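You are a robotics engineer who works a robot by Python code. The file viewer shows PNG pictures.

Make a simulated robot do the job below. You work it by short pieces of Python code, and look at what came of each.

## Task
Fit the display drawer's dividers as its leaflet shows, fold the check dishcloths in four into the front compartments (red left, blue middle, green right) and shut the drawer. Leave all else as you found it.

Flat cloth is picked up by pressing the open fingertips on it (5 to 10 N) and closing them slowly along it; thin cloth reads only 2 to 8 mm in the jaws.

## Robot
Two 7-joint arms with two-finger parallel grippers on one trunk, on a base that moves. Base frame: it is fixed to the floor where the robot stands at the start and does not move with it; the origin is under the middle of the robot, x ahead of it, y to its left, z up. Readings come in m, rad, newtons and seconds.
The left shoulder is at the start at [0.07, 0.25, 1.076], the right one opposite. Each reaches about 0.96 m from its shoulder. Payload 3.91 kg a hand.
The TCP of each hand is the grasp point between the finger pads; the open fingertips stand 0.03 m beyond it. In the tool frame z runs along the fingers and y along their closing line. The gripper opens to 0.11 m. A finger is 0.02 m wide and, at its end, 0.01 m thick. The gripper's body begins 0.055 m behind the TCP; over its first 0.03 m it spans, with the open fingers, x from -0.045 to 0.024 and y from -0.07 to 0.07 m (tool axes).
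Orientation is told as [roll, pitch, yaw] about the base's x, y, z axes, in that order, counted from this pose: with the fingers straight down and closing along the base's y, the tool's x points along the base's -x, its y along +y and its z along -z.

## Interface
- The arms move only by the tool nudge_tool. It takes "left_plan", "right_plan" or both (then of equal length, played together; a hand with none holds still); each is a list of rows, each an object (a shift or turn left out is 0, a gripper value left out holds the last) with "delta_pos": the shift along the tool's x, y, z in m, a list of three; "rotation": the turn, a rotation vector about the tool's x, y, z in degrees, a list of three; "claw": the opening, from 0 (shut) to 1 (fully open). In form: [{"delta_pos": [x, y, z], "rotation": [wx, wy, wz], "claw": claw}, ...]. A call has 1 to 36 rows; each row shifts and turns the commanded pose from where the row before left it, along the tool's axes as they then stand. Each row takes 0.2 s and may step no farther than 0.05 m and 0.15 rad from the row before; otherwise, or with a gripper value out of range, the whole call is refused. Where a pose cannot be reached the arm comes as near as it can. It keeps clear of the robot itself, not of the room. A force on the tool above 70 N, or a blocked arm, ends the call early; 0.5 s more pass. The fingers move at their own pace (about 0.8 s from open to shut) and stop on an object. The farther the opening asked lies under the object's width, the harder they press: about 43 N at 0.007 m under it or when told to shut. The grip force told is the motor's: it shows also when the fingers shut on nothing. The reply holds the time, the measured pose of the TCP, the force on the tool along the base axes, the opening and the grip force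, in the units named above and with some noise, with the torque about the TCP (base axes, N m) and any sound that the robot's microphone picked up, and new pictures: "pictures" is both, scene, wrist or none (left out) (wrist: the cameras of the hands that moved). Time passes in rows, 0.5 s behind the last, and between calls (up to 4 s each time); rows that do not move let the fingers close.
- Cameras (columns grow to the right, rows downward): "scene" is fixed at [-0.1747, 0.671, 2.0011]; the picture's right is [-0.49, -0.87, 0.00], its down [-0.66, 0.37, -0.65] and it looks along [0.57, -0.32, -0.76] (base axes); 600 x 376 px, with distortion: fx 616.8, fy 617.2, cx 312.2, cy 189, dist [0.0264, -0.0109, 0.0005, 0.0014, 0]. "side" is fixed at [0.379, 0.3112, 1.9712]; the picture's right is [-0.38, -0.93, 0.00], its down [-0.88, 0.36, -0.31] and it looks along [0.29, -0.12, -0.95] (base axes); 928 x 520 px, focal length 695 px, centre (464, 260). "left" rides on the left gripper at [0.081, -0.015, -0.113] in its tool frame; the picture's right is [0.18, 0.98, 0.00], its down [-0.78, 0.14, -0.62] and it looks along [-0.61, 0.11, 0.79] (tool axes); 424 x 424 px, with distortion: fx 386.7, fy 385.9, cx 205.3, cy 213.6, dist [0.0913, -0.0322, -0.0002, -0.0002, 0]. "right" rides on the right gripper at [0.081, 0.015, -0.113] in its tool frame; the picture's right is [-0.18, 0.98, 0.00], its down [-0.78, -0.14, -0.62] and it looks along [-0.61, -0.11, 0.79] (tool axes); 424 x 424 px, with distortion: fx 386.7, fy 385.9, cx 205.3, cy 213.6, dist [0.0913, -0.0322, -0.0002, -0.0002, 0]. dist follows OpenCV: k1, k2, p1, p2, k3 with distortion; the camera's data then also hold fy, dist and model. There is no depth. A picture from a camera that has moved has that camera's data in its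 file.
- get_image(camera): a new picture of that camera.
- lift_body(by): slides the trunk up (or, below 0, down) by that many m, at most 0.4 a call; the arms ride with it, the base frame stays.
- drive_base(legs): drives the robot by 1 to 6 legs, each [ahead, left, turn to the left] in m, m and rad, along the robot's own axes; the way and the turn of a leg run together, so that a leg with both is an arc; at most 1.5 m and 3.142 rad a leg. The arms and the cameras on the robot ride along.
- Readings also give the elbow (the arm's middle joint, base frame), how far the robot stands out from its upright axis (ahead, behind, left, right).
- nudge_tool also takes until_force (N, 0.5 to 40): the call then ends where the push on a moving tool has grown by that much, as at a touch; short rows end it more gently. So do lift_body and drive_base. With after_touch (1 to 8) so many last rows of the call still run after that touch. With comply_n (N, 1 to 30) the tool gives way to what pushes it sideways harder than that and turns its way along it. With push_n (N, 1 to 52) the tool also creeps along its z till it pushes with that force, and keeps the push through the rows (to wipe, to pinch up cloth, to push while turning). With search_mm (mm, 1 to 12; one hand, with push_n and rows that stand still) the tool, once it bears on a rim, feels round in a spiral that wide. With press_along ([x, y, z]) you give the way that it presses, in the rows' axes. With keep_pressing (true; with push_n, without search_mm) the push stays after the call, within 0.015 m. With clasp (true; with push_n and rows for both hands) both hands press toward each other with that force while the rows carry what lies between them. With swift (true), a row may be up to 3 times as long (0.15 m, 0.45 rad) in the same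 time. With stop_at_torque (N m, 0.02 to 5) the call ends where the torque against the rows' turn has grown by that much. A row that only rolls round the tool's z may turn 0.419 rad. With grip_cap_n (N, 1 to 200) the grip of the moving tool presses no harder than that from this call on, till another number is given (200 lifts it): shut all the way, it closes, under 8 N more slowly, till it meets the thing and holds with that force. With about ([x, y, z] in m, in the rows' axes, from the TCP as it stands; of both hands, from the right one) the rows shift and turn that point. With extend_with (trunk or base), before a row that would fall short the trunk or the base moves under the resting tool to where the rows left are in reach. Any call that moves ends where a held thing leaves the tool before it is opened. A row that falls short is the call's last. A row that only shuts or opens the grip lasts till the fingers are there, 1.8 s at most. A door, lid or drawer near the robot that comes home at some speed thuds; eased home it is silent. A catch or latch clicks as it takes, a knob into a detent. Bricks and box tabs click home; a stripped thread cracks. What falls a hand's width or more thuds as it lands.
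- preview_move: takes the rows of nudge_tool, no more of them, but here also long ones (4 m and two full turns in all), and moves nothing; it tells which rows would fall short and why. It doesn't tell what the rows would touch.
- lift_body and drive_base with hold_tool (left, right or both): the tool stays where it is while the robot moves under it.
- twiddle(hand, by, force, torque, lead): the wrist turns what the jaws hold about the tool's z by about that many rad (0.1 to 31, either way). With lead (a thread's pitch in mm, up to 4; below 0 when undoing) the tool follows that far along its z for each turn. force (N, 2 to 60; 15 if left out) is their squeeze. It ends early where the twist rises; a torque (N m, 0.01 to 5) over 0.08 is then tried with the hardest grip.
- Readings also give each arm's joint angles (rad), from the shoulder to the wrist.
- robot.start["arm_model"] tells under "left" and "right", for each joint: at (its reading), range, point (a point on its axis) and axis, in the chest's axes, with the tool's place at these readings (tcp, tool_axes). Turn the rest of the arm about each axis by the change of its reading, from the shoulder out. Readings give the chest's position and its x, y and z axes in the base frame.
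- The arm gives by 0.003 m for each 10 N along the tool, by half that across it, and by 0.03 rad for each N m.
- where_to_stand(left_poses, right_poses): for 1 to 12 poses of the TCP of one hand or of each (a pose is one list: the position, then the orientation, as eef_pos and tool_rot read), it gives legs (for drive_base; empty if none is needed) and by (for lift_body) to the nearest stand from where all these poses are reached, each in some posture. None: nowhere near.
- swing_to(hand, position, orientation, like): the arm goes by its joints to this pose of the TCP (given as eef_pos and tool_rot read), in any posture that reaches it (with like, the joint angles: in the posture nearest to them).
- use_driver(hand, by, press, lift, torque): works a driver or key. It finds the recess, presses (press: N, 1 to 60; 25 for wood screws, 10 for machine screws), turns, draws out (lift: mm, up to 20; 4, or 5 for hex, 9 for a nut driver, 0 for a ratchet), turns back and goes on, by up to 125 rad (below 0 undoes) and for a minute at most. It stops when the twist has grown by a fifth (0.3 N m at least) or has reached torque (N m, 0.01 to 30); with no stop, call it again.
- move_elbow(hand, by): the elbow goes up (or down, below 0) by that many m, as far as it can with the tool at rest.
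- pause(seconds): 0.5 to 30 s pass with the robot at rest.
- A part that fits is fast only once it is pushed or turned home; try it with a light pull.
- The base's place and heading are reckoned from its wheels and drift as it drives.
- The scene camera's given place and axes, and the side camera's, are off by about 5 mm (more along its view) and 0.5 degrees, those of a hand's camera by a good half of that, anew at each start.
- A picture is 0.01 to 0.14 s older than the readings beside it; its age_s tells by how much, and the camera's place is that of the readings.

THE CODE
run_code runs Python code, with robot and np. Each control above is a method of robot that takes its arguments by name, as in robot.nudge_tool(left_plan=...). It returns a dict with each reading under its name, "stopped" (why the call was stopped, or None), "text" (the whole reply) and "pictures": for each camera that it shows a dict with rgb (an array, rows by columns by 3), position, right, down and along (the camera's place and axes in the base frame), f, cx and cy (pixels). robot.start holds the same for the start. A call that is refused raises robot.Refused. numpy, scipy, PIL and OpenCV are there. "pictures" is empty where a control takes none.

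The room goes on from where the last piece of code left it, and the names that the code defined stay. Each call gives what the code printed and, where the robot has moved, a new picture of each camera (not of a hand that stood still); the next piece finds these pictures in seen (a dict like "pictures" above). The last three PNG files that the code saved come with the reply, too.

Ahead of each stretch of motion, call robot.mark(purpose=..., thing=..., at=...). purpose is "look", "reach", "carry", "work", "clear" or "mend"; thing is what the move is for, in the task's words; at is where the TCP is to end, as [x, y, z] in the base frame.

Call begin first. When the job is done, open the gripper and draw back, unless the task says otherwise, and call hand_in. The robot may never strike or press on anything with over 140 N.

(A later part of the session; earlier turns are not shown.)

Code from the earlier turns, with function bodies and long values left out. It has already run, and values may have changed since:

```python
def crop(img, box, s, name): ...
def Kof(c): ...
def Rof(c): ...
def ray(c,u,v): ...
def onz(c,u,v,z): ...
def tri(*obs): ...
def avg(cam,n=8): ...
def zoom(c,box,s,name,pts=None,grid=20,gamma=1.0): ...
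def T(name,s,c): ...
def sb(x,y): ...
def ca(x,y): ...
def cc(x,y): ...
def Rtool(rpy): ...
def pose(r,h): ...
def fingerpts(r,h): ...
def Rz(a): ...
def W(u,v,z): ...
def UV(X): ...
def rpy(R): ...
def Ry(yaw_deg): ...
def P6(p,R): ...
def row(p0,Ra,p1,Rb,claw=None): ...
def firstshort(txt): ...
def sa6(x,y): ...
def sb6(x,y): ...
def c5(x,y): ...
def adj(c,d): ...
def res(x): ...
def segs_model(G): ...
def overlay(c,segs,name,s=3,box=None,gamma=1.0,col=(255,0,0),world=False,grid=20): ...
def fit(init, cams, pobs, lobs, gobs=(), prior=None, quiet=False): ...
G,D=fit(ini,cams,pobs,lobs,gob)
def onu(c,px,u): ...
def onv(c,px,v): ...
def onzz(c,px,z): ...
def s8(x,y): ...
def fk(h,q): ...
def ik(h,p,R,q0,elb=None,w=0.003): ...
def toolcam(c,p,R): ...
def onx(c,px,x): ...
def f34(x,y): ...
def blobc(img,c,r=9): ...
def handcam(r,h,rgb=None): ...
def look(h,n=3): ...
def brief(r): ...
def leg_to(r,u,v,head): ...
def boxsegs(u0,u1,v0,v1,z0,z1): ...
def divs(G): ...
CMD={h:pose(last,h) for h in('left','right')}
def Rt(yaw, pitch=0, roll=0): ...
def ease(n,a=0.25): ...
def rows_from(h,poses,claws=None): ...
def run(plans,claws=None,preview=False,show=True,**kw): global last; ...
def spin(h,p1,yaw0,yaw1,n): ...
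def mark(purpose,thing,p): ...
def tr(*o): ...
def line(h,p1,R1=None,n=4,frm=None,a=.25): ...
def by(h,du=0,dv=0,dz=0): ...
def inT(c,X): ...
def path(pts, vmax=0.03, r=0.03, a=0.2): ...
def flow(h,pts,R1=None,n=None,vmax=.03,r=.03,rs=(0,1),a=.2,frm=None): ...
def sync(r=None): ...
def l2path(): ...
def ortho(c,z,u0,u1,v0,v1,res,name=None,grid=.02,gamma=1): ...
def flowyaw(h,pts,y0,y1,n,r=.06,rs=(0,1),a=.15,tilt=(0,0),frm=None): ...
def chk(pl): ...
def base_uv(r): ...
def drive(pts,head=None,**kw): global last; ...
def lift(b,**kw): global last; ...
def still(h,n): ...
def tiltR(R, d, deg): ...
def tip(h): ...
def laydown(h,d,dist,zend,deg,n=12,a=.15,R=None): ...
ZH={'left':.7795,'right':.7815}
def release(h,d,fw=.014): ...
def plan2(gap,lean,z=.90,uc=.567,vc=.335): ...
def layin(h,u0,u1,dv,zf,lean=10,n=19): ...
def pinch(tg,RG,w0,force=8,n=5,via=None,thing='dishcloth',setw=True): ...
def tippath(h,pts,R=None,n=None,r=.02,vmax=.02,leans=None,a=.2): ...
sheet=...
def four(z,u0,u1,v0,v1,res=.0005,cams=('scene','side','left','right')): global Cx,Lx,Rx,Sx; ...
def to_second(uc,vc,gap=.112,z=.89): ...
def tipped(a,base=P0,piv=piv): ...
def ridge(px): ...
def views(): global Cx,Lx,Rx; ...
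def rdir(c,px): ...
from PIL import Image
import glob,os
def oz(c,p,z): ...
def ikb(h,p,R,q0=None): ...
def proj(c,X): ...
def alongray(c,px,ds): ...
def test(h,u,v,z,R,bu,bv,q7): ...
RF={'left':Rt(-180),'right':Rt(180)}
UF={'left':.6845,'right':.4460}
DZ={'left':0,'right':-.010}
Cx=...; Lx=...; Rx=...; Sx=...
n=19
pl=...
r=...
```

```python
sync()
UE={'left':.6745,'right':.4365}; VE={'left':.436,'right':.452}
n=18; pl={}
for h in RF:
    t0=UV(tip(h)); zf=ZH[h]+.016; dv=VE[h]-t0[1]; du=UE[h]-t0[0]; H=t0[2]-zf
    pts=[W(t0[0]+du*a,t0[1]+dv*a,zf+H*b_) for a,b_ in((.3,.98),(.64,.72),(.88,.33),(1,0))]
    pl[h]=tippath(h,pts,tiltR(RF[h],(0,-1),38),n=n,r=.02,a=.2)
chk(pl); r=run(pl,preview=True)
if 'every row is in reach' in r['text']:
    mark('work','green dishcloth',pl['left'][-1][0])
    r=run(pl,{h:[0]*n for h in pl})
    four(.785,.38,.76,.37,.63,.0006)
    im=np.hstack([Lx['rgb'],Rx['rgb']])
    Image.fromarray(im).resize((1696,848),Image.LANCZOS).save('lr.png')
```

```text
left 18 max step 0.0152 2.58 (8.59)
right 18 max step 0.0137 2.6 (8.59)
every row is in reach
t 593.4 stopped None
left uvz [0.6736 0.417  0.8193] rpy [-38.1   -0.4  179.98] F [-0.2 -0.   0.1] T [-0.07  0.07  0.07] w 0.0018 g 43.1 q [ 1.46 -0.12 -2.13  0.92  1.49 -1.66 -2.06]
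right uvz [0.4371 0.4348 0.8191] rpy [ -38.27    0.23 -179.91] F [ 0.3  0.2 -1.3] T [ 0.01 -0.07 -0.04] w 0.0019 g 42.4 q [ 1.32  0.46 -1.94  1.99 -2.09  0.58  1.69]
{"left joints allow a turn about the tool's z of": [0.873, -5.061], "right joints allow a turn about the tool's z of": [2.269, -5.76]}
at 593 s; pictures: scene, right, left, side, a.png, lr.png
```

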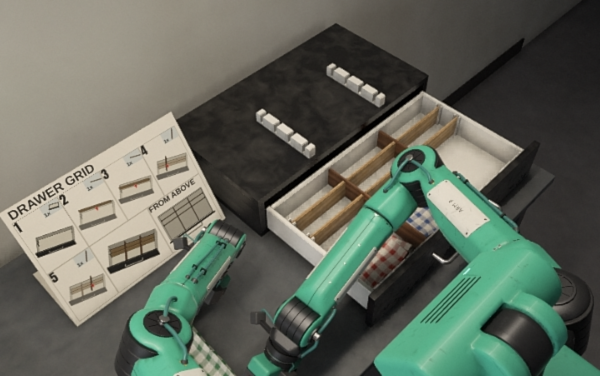

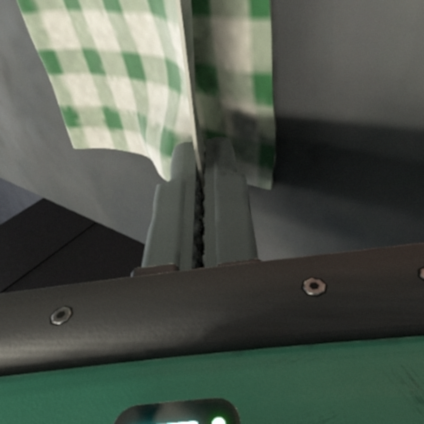

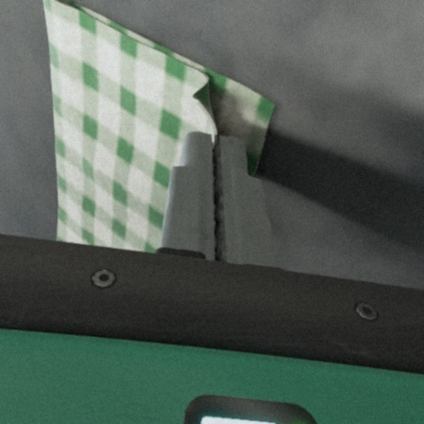

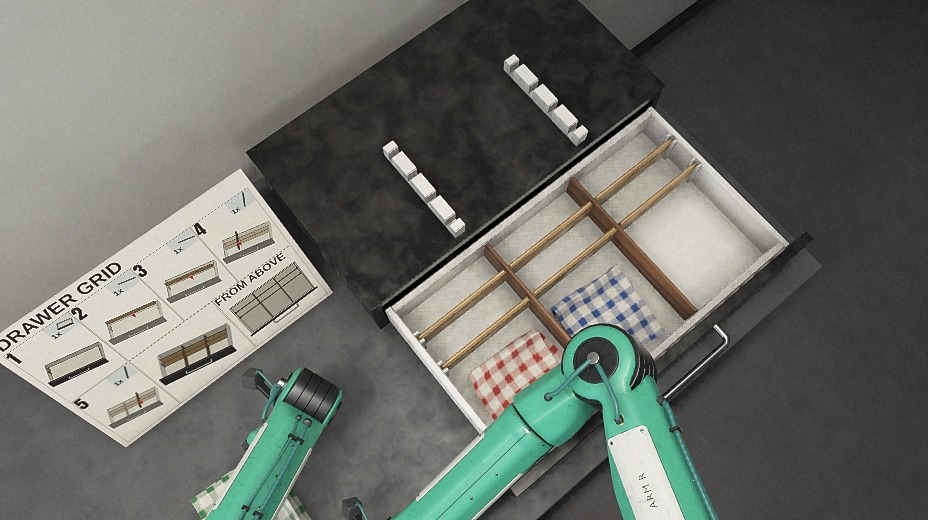

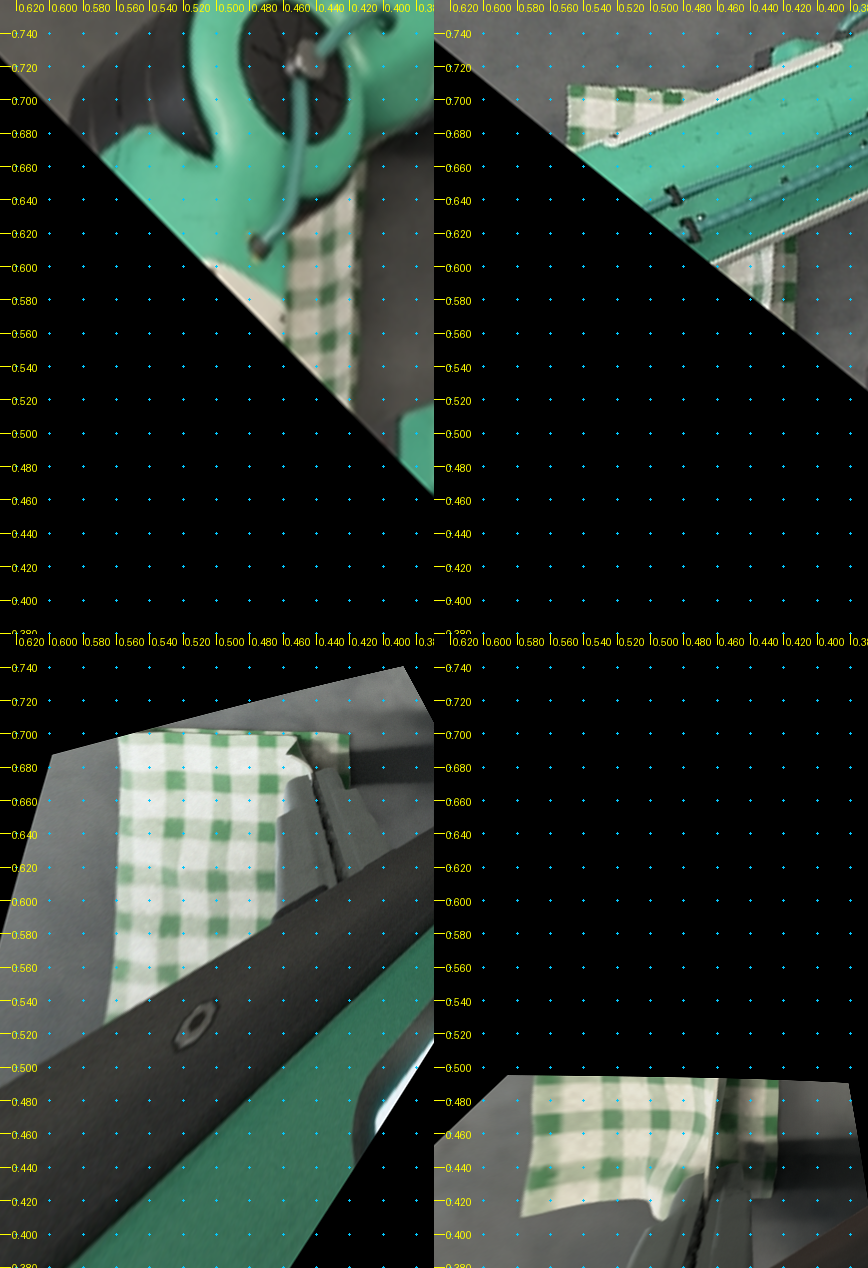

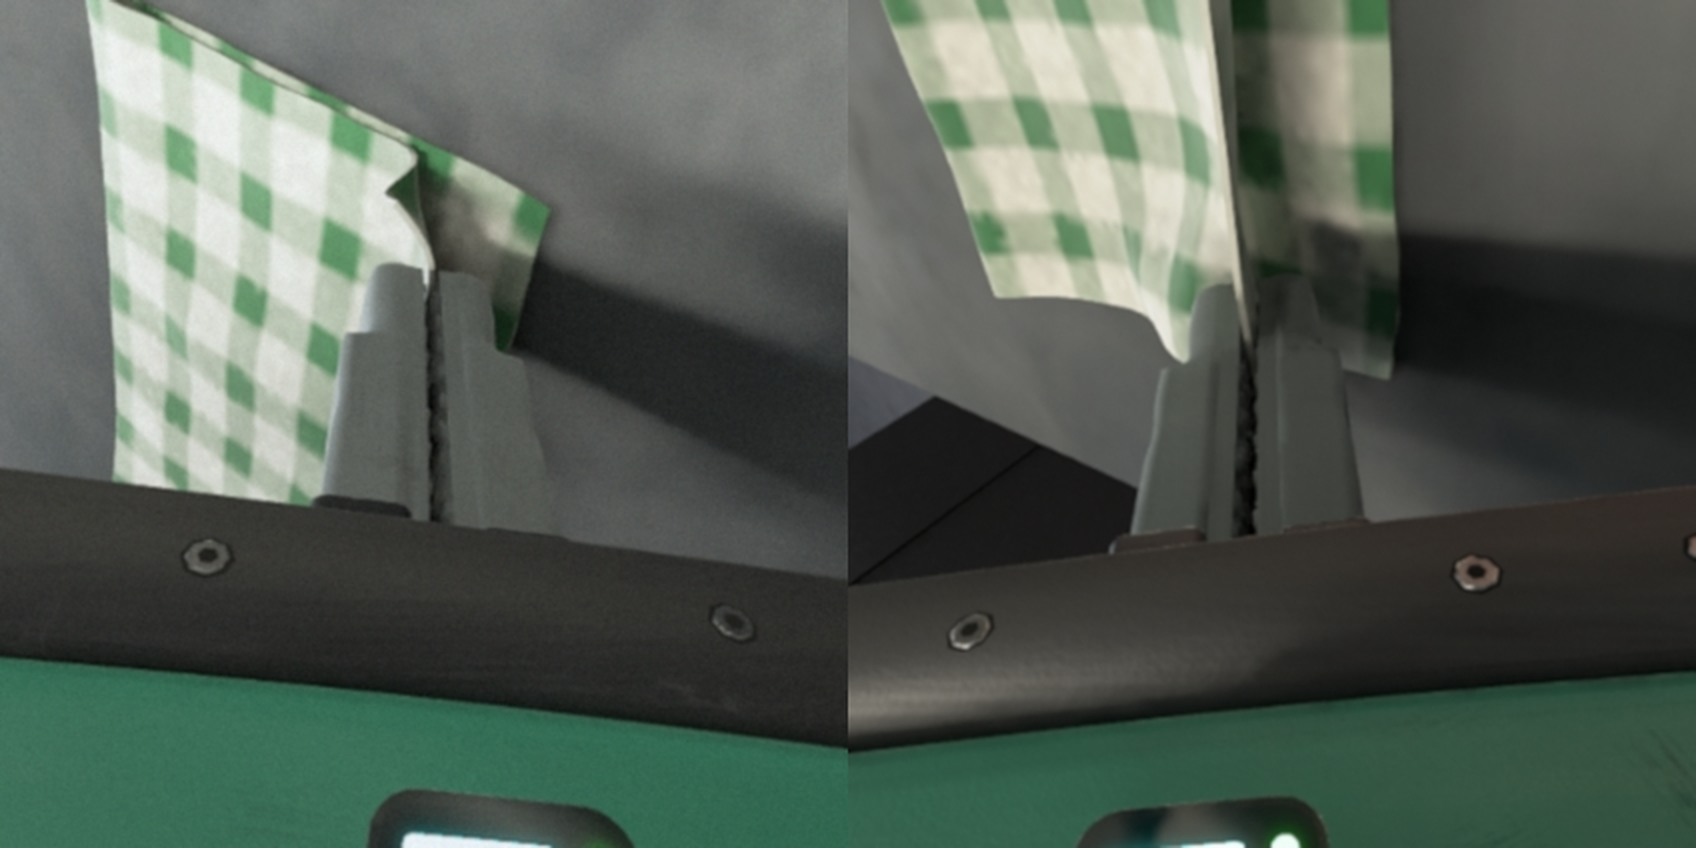

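```python
pl={}; n=20
for h,y0,y1,mid,end in(('left',-180,-90,[W(.672,.39,.88),W(.66,.53,.91)],W(.558,.552,.89)),('right',180,90,[W(.437,.405,.88),W(.46,.42,.91)],W(.562,.440,.89))):
    p,R=CMD[h]
    a=[(p+W(0,0,.002),R),(p+W(0,-.007,.004),R),(p+W(0,-.017,.007),R),(p+W(0,-.027,.014),R)]
    pl[h]=a+flowyaw(h,mid+[end],y0,y1,n,r=.04,rs=(.1,.9),frm=a[-1],a=.12)
cl={h:[.012/.11,.022/.11]+[None]*8+[.055/.11]+[None]*(n-7) for h in pl}
chk(pl); r=run(pl,preview=True)
if 'every row is in reach' in r['text']:
    mark('reach','green dishcloth',pl['left'][-1][0])
    r=run(pl,cl)
    four(.784,.38,.76,.37,.63,.0006)
```

```text
left 24 max step 0.0154 6.88 (8.59)
right 24 max step 0.0122 6.88 (8.59)
every row is in reach
t 599.3 stopped None
left uvz [0.5573 0.551  0.8909] rpy [ -0.4   -0.11 -89.9 ] F [0.5 0.2 0.1] T [-0.04  0.05  0.01] w 0.0547 g 0.0 q [ 1.65  0.68 -1.96  1.88  1.52 -1.23 -0.36]
right uvz [0.5625 0.4394 0.8886] rpy [-0.11 -0.46 90.19] F [-0.4 -0.6 -0.4] T [ 0.07 -0.05  0.  ] w 0.0549 g 0.0 q [ 1.38  0.18 -1.62  1.58 -1.76  1.48  2.97]
{"left joints allow a turn about the tool's z of": [2.618, -2.443], "right joints allow a turn about the tool's z of": [0.0, -2.793]}
at 599 s; pictures: scene, right, left, side, a.png
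```

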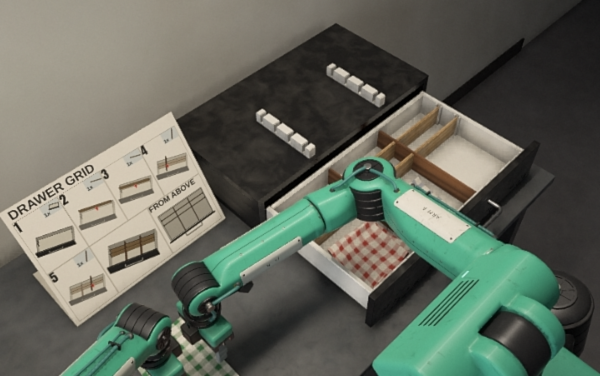

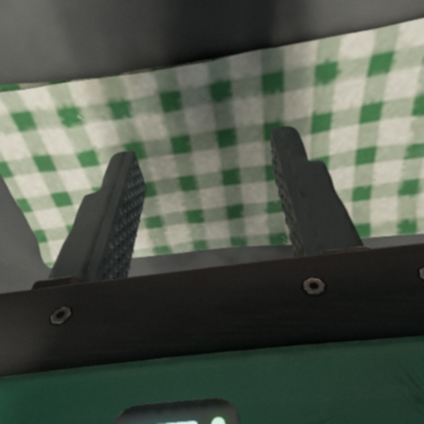

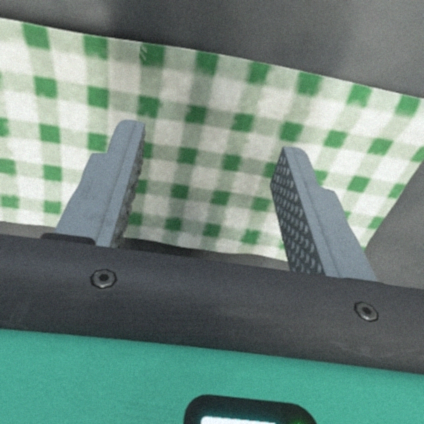

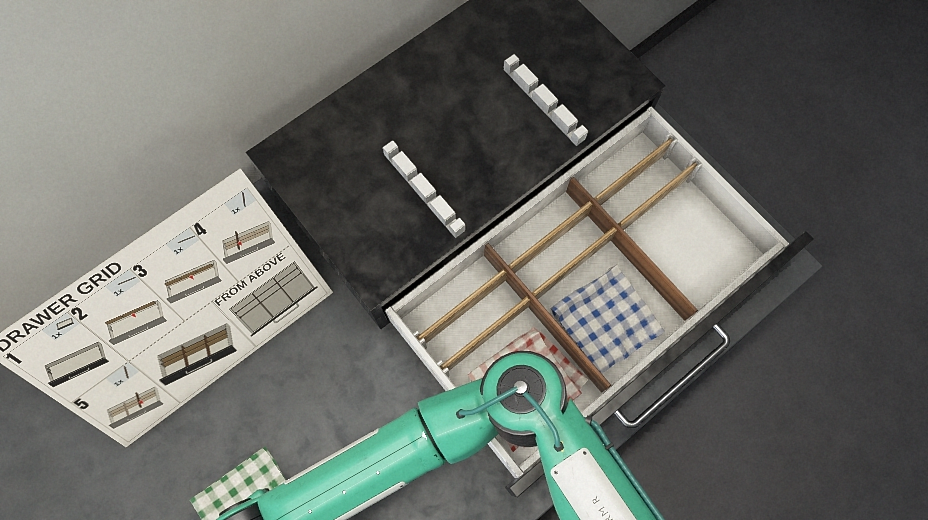

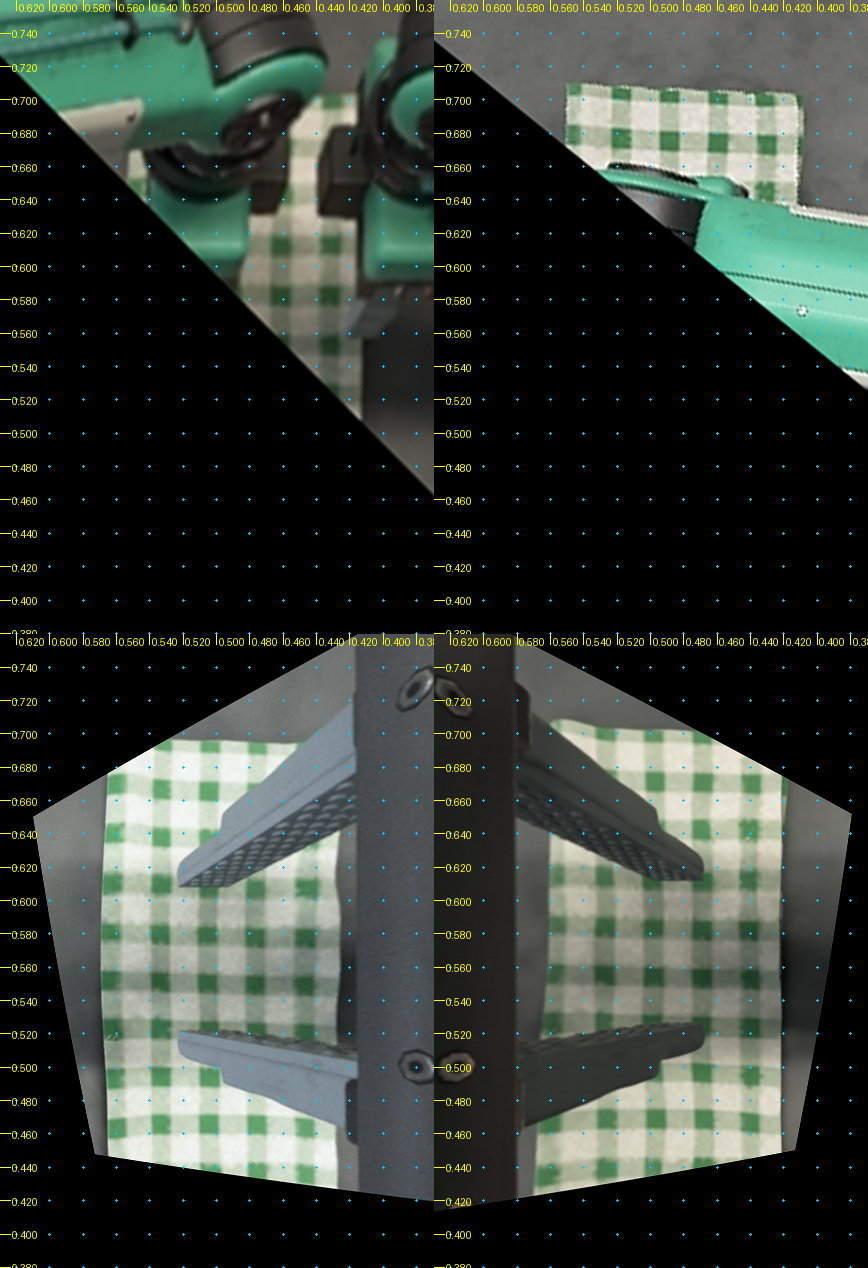

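```python
sync()
RG={'left':Rt(-90),'right':Rt(92.5)}
tg={'left':W(.5545,.5475,.8185),'right':W(.560,.440,.8205)}
r=run({h:line(h,tg[h],RG[h],n=6) for h in tg},preview=True)
if 'every row is in reach' in r['text']:
    r=pinch(tg,RG,.055,force=8,n=6,thing='green dishcloth')
    L=look('left',5); R_=look('right',5)
    im=np.hstack([L['rgb'],R_['rgb']])
    Image.fromarray(im).resize((1696,848),Image.LANCZOS).save('lr.png')
```

```text
every row is in reach
t 608.7 stopped None
left uvz [0.5544 0.5472 0.8094] rpy [ -0.    -0.23 -90.24] F [-0.8 -2.3  8.8] T [-0.04  0.07  0.01] w 0.0067 g 4.5 q [ 1.49  0.63 -2.01  1.8   1.38 -1.11 -0.35]
right uvz [0.5601 0.4403 0.8127] rpy [-0.29 -0.11 92.36] F [0.8 0.9 7.8] T [ 0.07 -0.06  0.  ] w 0.0077 g 6.6 q [ 1.27  0.16 -1.7   1.49 -1.86  1.37  2.9 ]
{"left joints allow a turn about the tool's z of": [2.618, -2.443], "right joints allow a turn about the tool's z of": [0.175, -2.793]}
at 609 s; pictures: scene, right, left, side, lr.png
```

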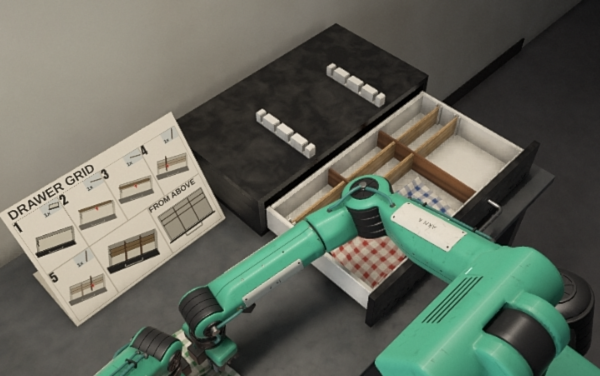

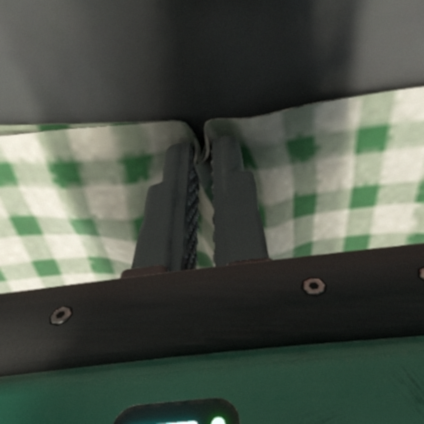

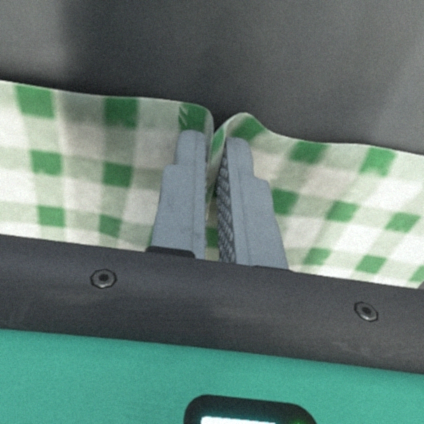

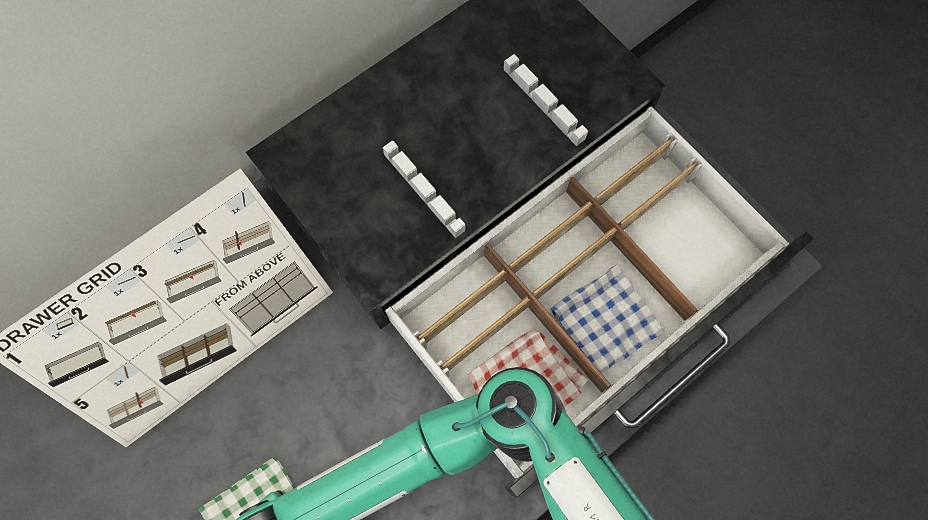

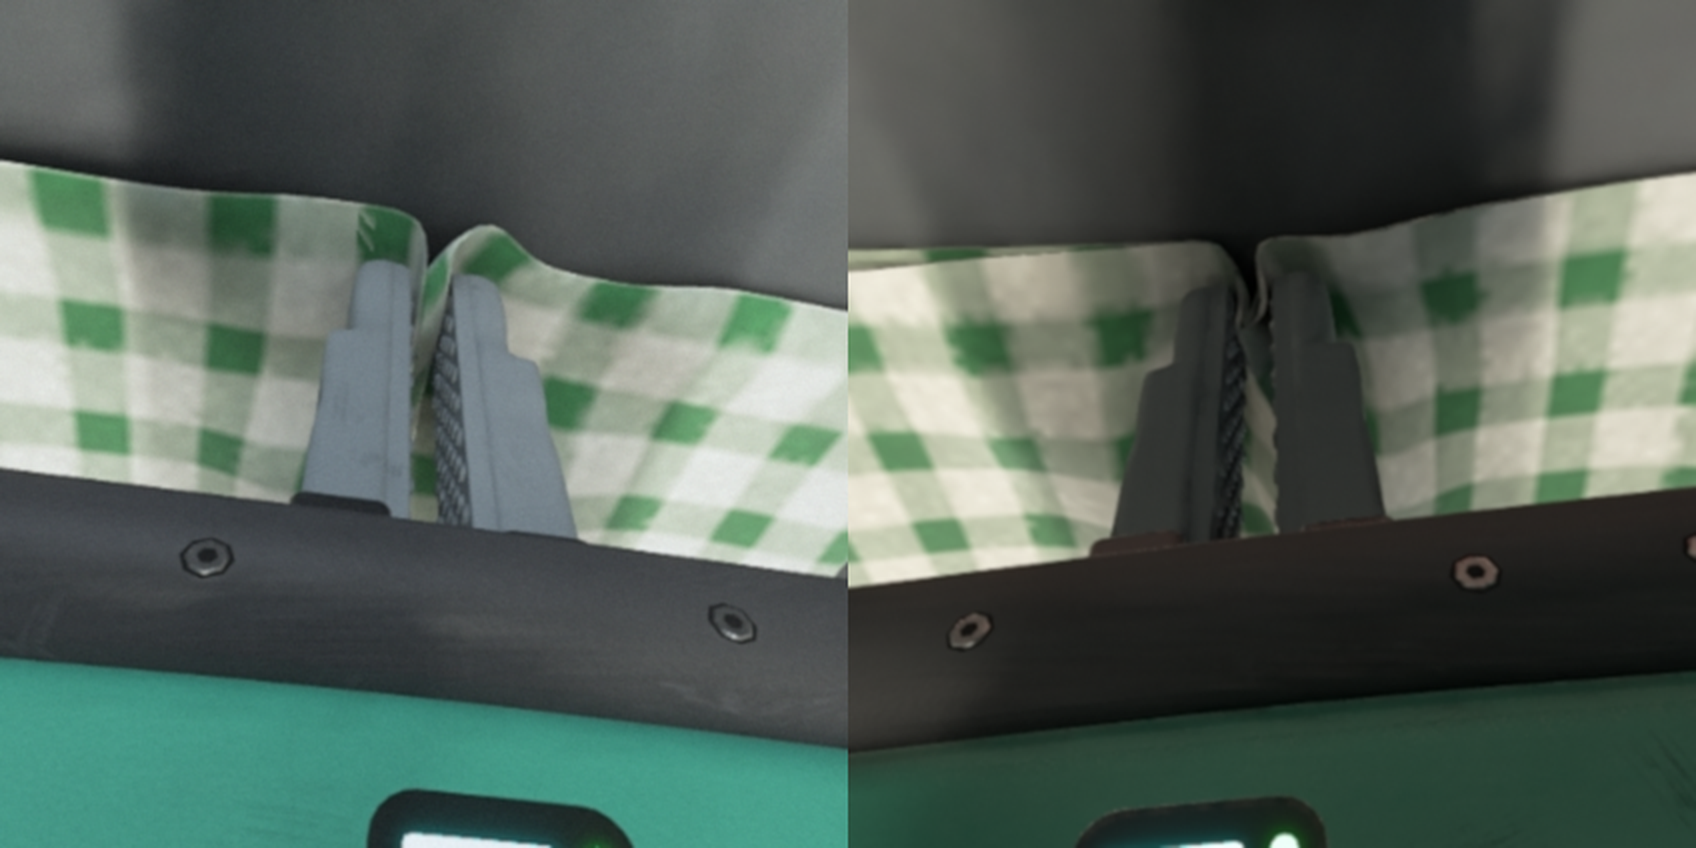

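```python
sync()
tg={'left':W(.5545,.5472,.85),'right':W(.560,.4403,.852)}
mark('work','green dishcloth',tg['left'])
pl={h:[(CMD[h][0]+[0,0,.001],CMD[h][1])]*3+line(h,tg[h],RG[h],n=5,frm=(CMD[h][0]+[0,0,.001],CMD[h][1])) for h in tg}
r=run(pl,{h:[0]*8 for h in pl})
L=look('left',4); R_=look('right',4)
im=np.hstack([L['rgb'],R_['rgb']])
Image.fromarray(im).resize((1696,848),Image.LANCZOS).save('lr.png')
zoom(R_,(130,80,270,220),7,'z.png',gamma=.6)
```

```text
t 610.7 stopped None
left uvz [0.5549 0.5479 0.8468] rpy [ -0.11   0.4  -89.72] F [ 0.1 -0.4  0.1] T [-0.02  0.01 -0.01] w 0.003 g 42.8 q [ 1.55  0.65 -1.98  1.84  1.43 -1.18 -0.34]
right uvz [0.56   0.4401 0.8479] rpy [ 0.29  0.29 92.42] F [-0.1 -0.4 -0.7] T [ 0.11 -0.04 -0.01] w 0.0075 g 6.4 q [ 1.32  0.17 -1.67  1.53 -1.82  1.43  2.92]
{"left joints allow a turn about the tool's z of": [2.618, -2.443], "right joints allow a turn about the tool's z of": [0.524, -2.793]}
at 611 s; pictures: scene, right, left, side, lr.png, z.png
```

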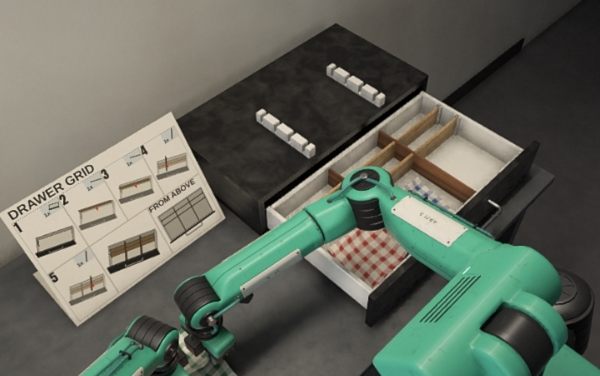

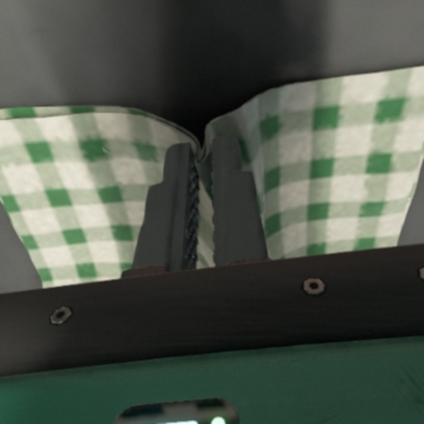

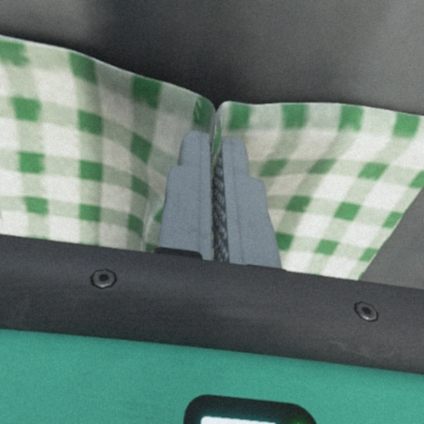

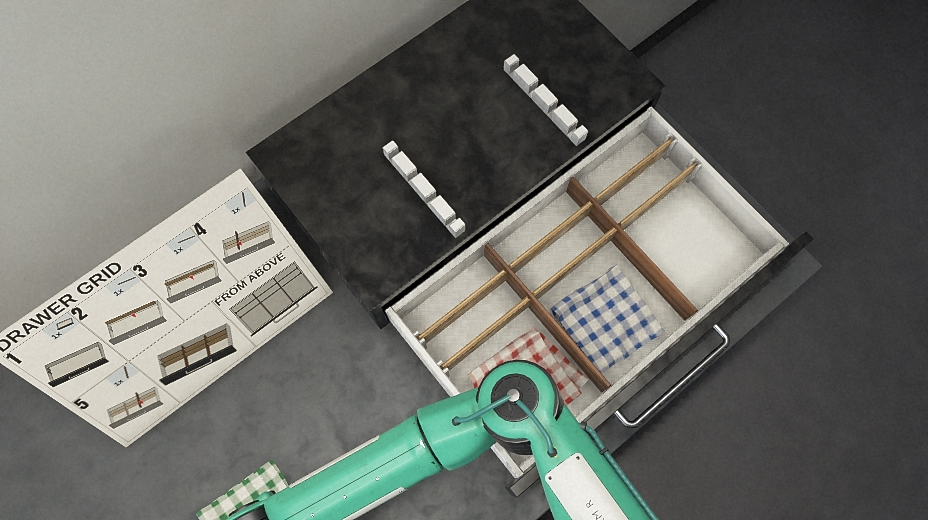

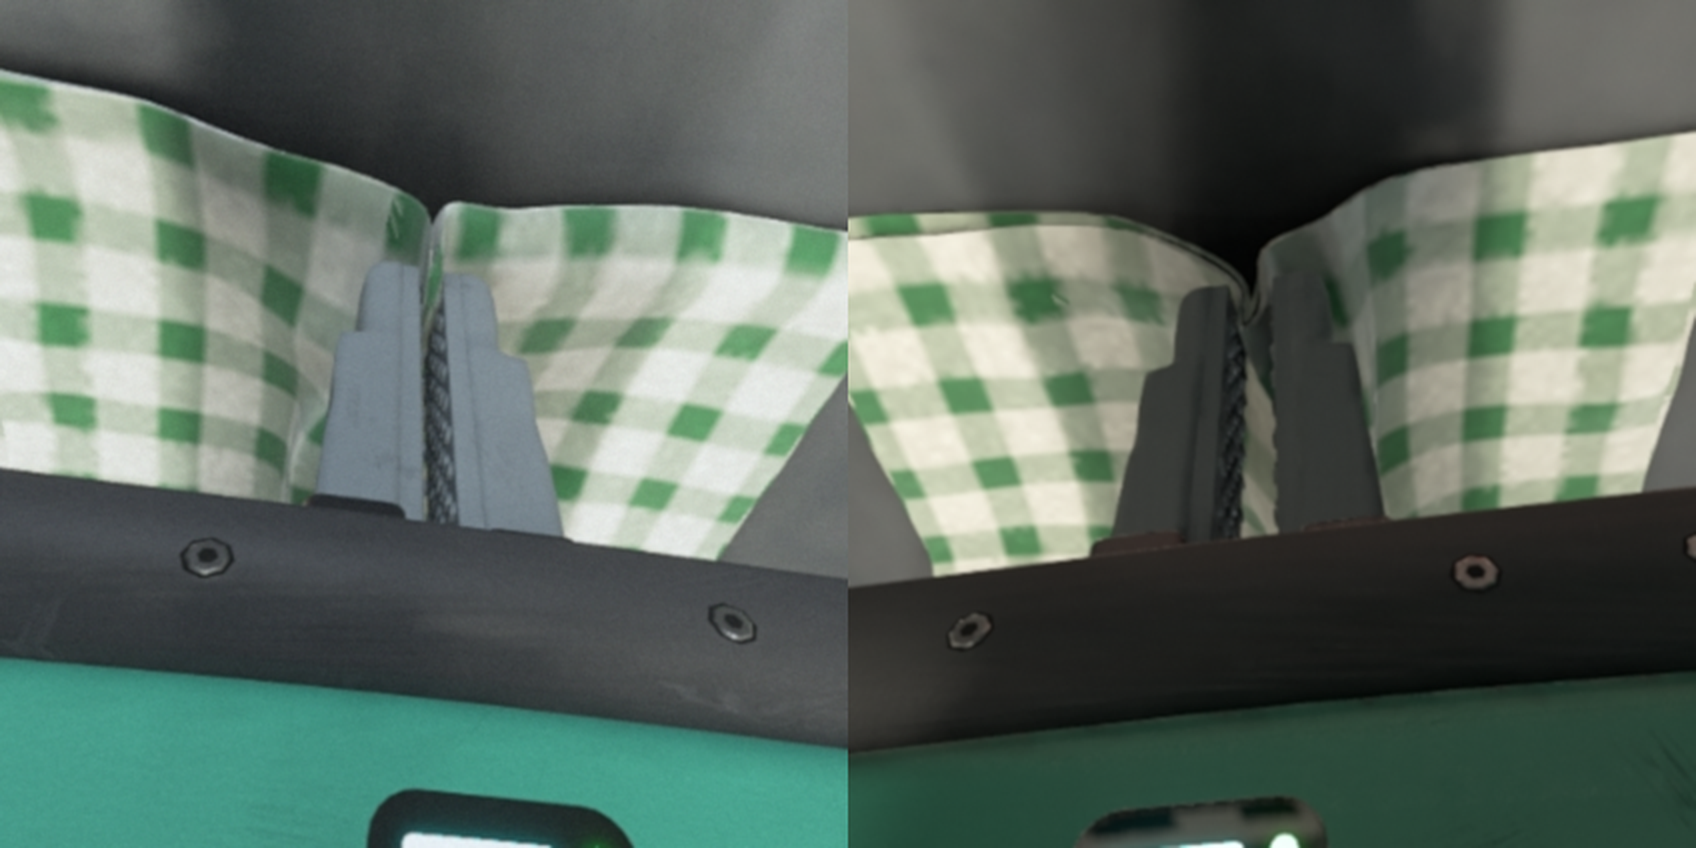

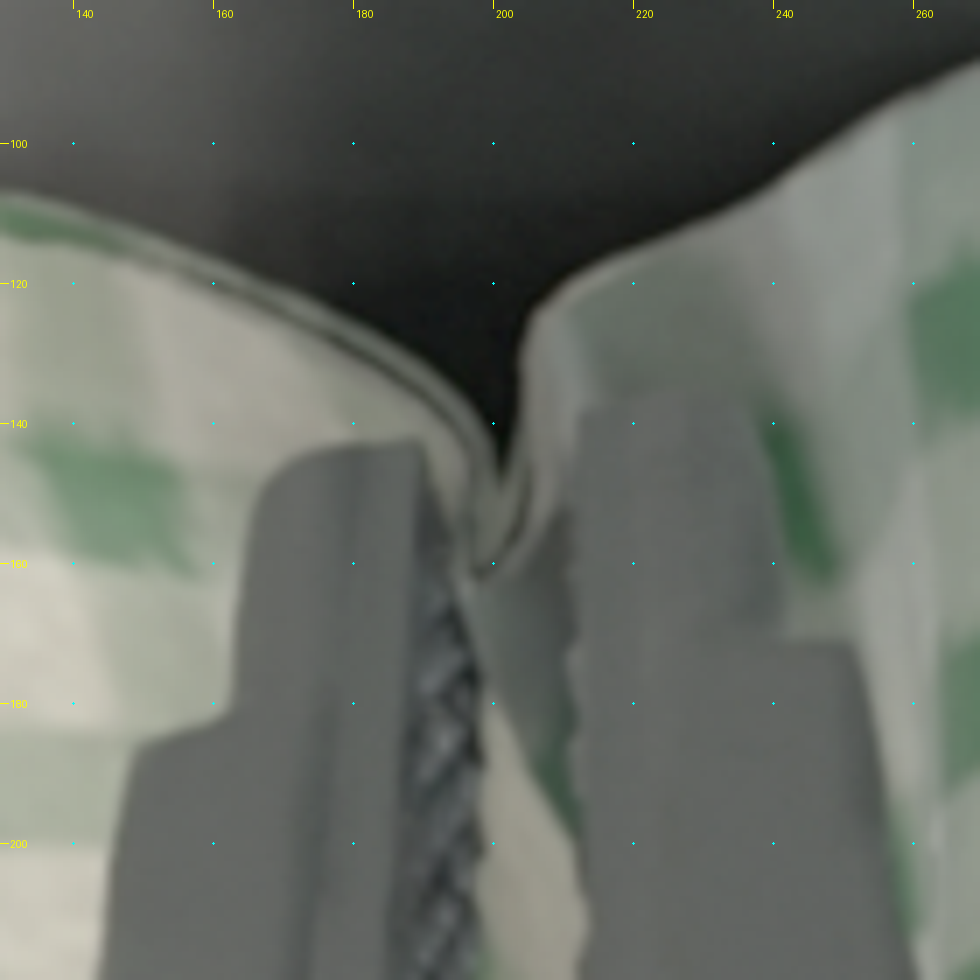

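```python
mark('work','green dishcloth',CMD['right'][0])
r=run({'right':still('right',3)},{'right':[0]*3},grip_cap_n=40)
print(r['text'][:1500])
```

```text
t 611.3 stopped None
left uvz [0.555  0.5477 0.8466] rpy [ -0.11   0.4  -89.72] F [ 0.1 -0.3  0.2] T [-0.03  0.01 -0.01] w 0.003 g 42.9 q [ 1.55  0.65 -1.98  1.84  1.43 -1.18 -0.34]
right uvz [0.56   0.4401 0.8475] rpy [ 0.29  0.29 92.42] F [ 0.1 -0.  -0.8] T [ 0.07 -0.01 -0.01] w 0.0075 g 6.0 q [ 1.32  0.17 -1.67  1.53 -1.82  1.43  2.92]
{"right joints allow a turn about the tool's z of": [0.524, -2.793]}
t: 611.3
left_eef_pos: [0.3752, 0.6835, 0.8466]
left_tool_rot: [-0.002, 0.007, -1.276]
left_ft_force: [0.2, -0.3, 0.2]
left_mean force: [0.24, -0.39, 0.11]
left_torque: [-0.03, 0.0, -0.01]
left_gripper_width: 0.003
left_finger_force: 42.9
left_joint angles: [1.548, 0.649, -1.976, 1.843, 1.426, -1.18, -0.335]
left_elbow: [0.155, 0.9432, 1.1848]
right_eef_pos: [0.4108, 0.5818, 0.8475]
right_tool_rot: [0.005, 0.005, 1.903]
right_ft_force: [0.1, 0.0, -0.8]
right_mean force: [0.0, -0.25, -0.73]
right_torque: [0.07, 0.01, -0.01]
right_gripper_width: 0.0075
right_finger_force: 6.0
right_joint angles: [1.318, 0.168, -1.67, 1.527, -1.817, 1.428, 2.916]
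right_elbow: [0.4271, 0.2162, 1.1001]
right joints allow a turn about the tool's z of: [0.524, -2.793]
trunk travel left (down, up): [-0.636, 0.304]
robot x, y, heading: [-0.0926, 0.3756, 0.288]
stands out: [0.6, 0.29, 0.56, 0.36]
chest position: [-0.0885, 0.3744, 1.2006]
chest axes: [[0.9592, 0.2826, -0.0043], [-0.2826, 0.9592, -0.0009], [0.0039, 0.0021, 1.0]]
at 611 s; pictures: scene, side
```

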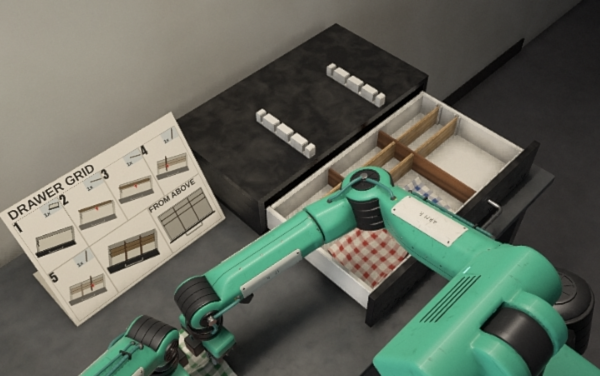

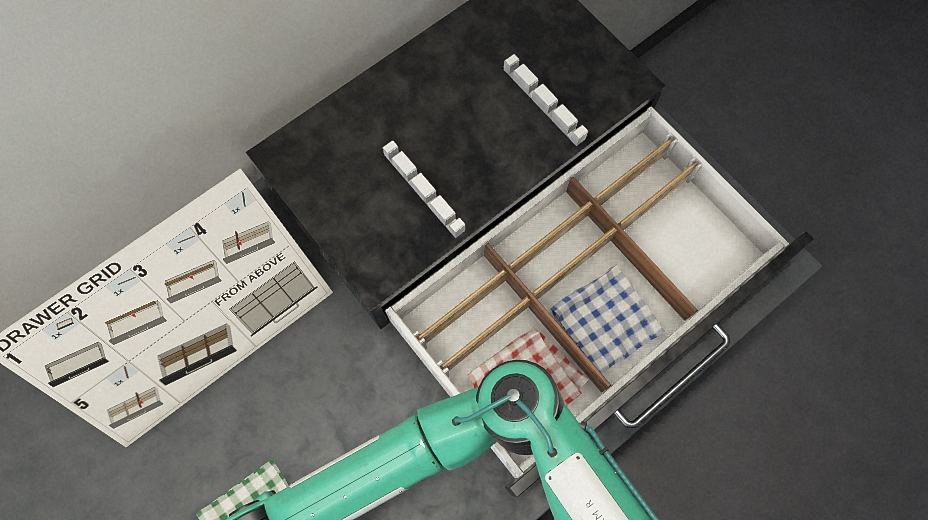

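```python
r=run({'right':still('right',5)},{'right':[.0034/.11,.0034/.11,.0034/.11,0,0]},grip_cap_n=200)
R_=look('right',4); zoom(R_,(130,80,270,220),6,'z.png',gamma=.6)
```

```text
t 612.9 stopped None
left uvz [0.555  0.5477 0.8465] rpy [ -0.11   0.4  -89.72] F [ 0.2 -0.5  0.1] T [-0.02  0.03 -0.01] w 0.003 g 42.7 q [ 1.55  0.65 -1.98  1.84  1.43 -1.18 -0.34]
right uvz [0.5598 0.4405 0.848 ] rpy [ 0.29  0.4  92.36] F [ 0.2 -0.4 -0.6] T [ 0.11 -0.02  0.  ] w 0.0046 g 43.1 q [ 1.32  0.17 -1.67  1.53 -1.82  1.43  2.92]
{"right joints allow a turn about the tool's z of": [0.524, -2.793]}
at 613 s; pictures: scene, side, z.png
```

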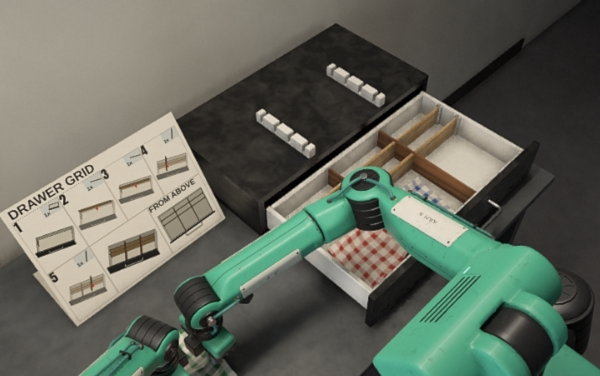

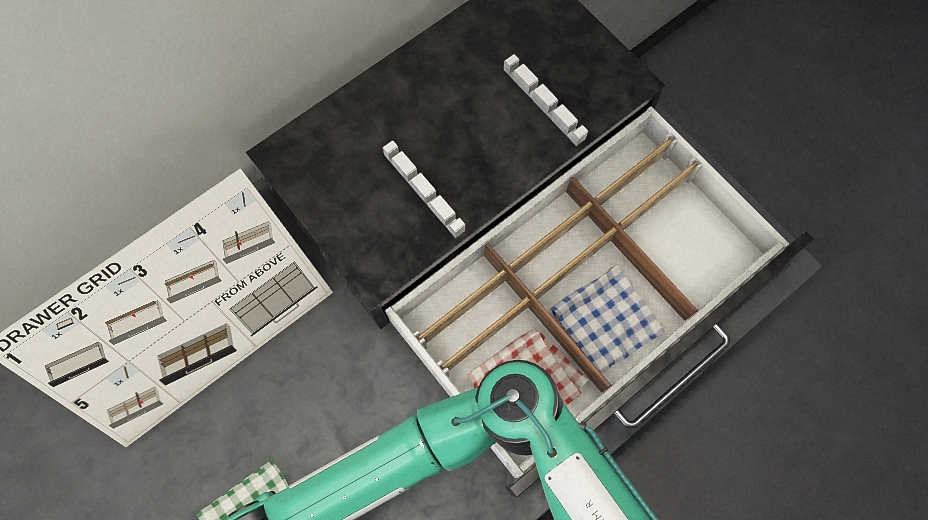

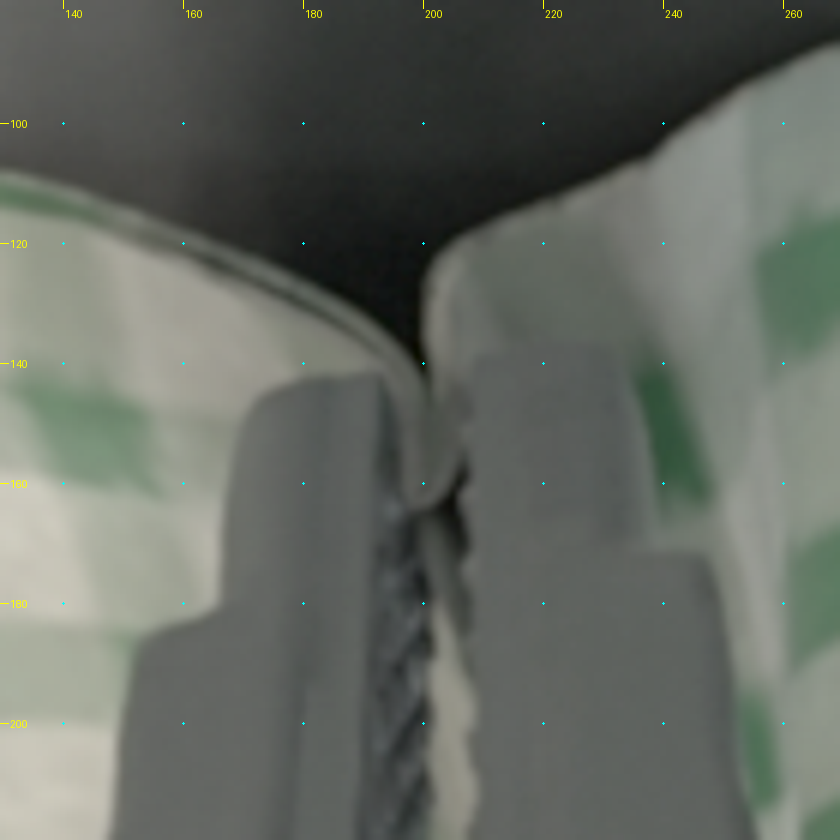

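```python
tg={'left':W(.5545,.5472,1.06),'right':W(.560,.4403,1.062)}
pl={h:line(h,tg[h],RG[h],n=12) for h in tg}
r=run(pl,preview=True)
if 'every row is in reach' in r['text']:
    mark('work','green dishcloth',tg['left'])
    r=run(pl,{h:[0]*12 for h in pl})
    L=look('left',4); R_=look('right',4)
    im=np.hstack([L['rgb'],R_['rgb']])
    Image.fromarray(im).resize((1696,848),Image.LANCZOS).save('lr.png')
```

```text
every row is in reach
t 615.8 stopped None
left uvz [0.5547 0.5465 1.0565] rpy [ -0.11   0.4  -89.61] F [ 0.6 -0.1  0.1] T [-0.03  0.07  0.  ] w 0.003 g 42.6 q [ 1.86  0.71 -1.8   1.93  1.76 -1.46 -0.38]
right uvz [0.5609 0.4406 1.0577] rpy [ 0.4   0.29 92.31] F [ 0.  -0.6 -0.6] T [ 0.1  -0.04  0.01] w 0.0046 g 43.2 q [ 1.58  0.18 -1.46  1.61 -1.56  1.69  2.96]
{"left joints allow a turn about the tool's z of": [2.618, -2.443], "right joints allow a turn about the tool's z of": [0.0, -2.793]}
at 616 s; pictures: scene, right, left, side, lr.png
```

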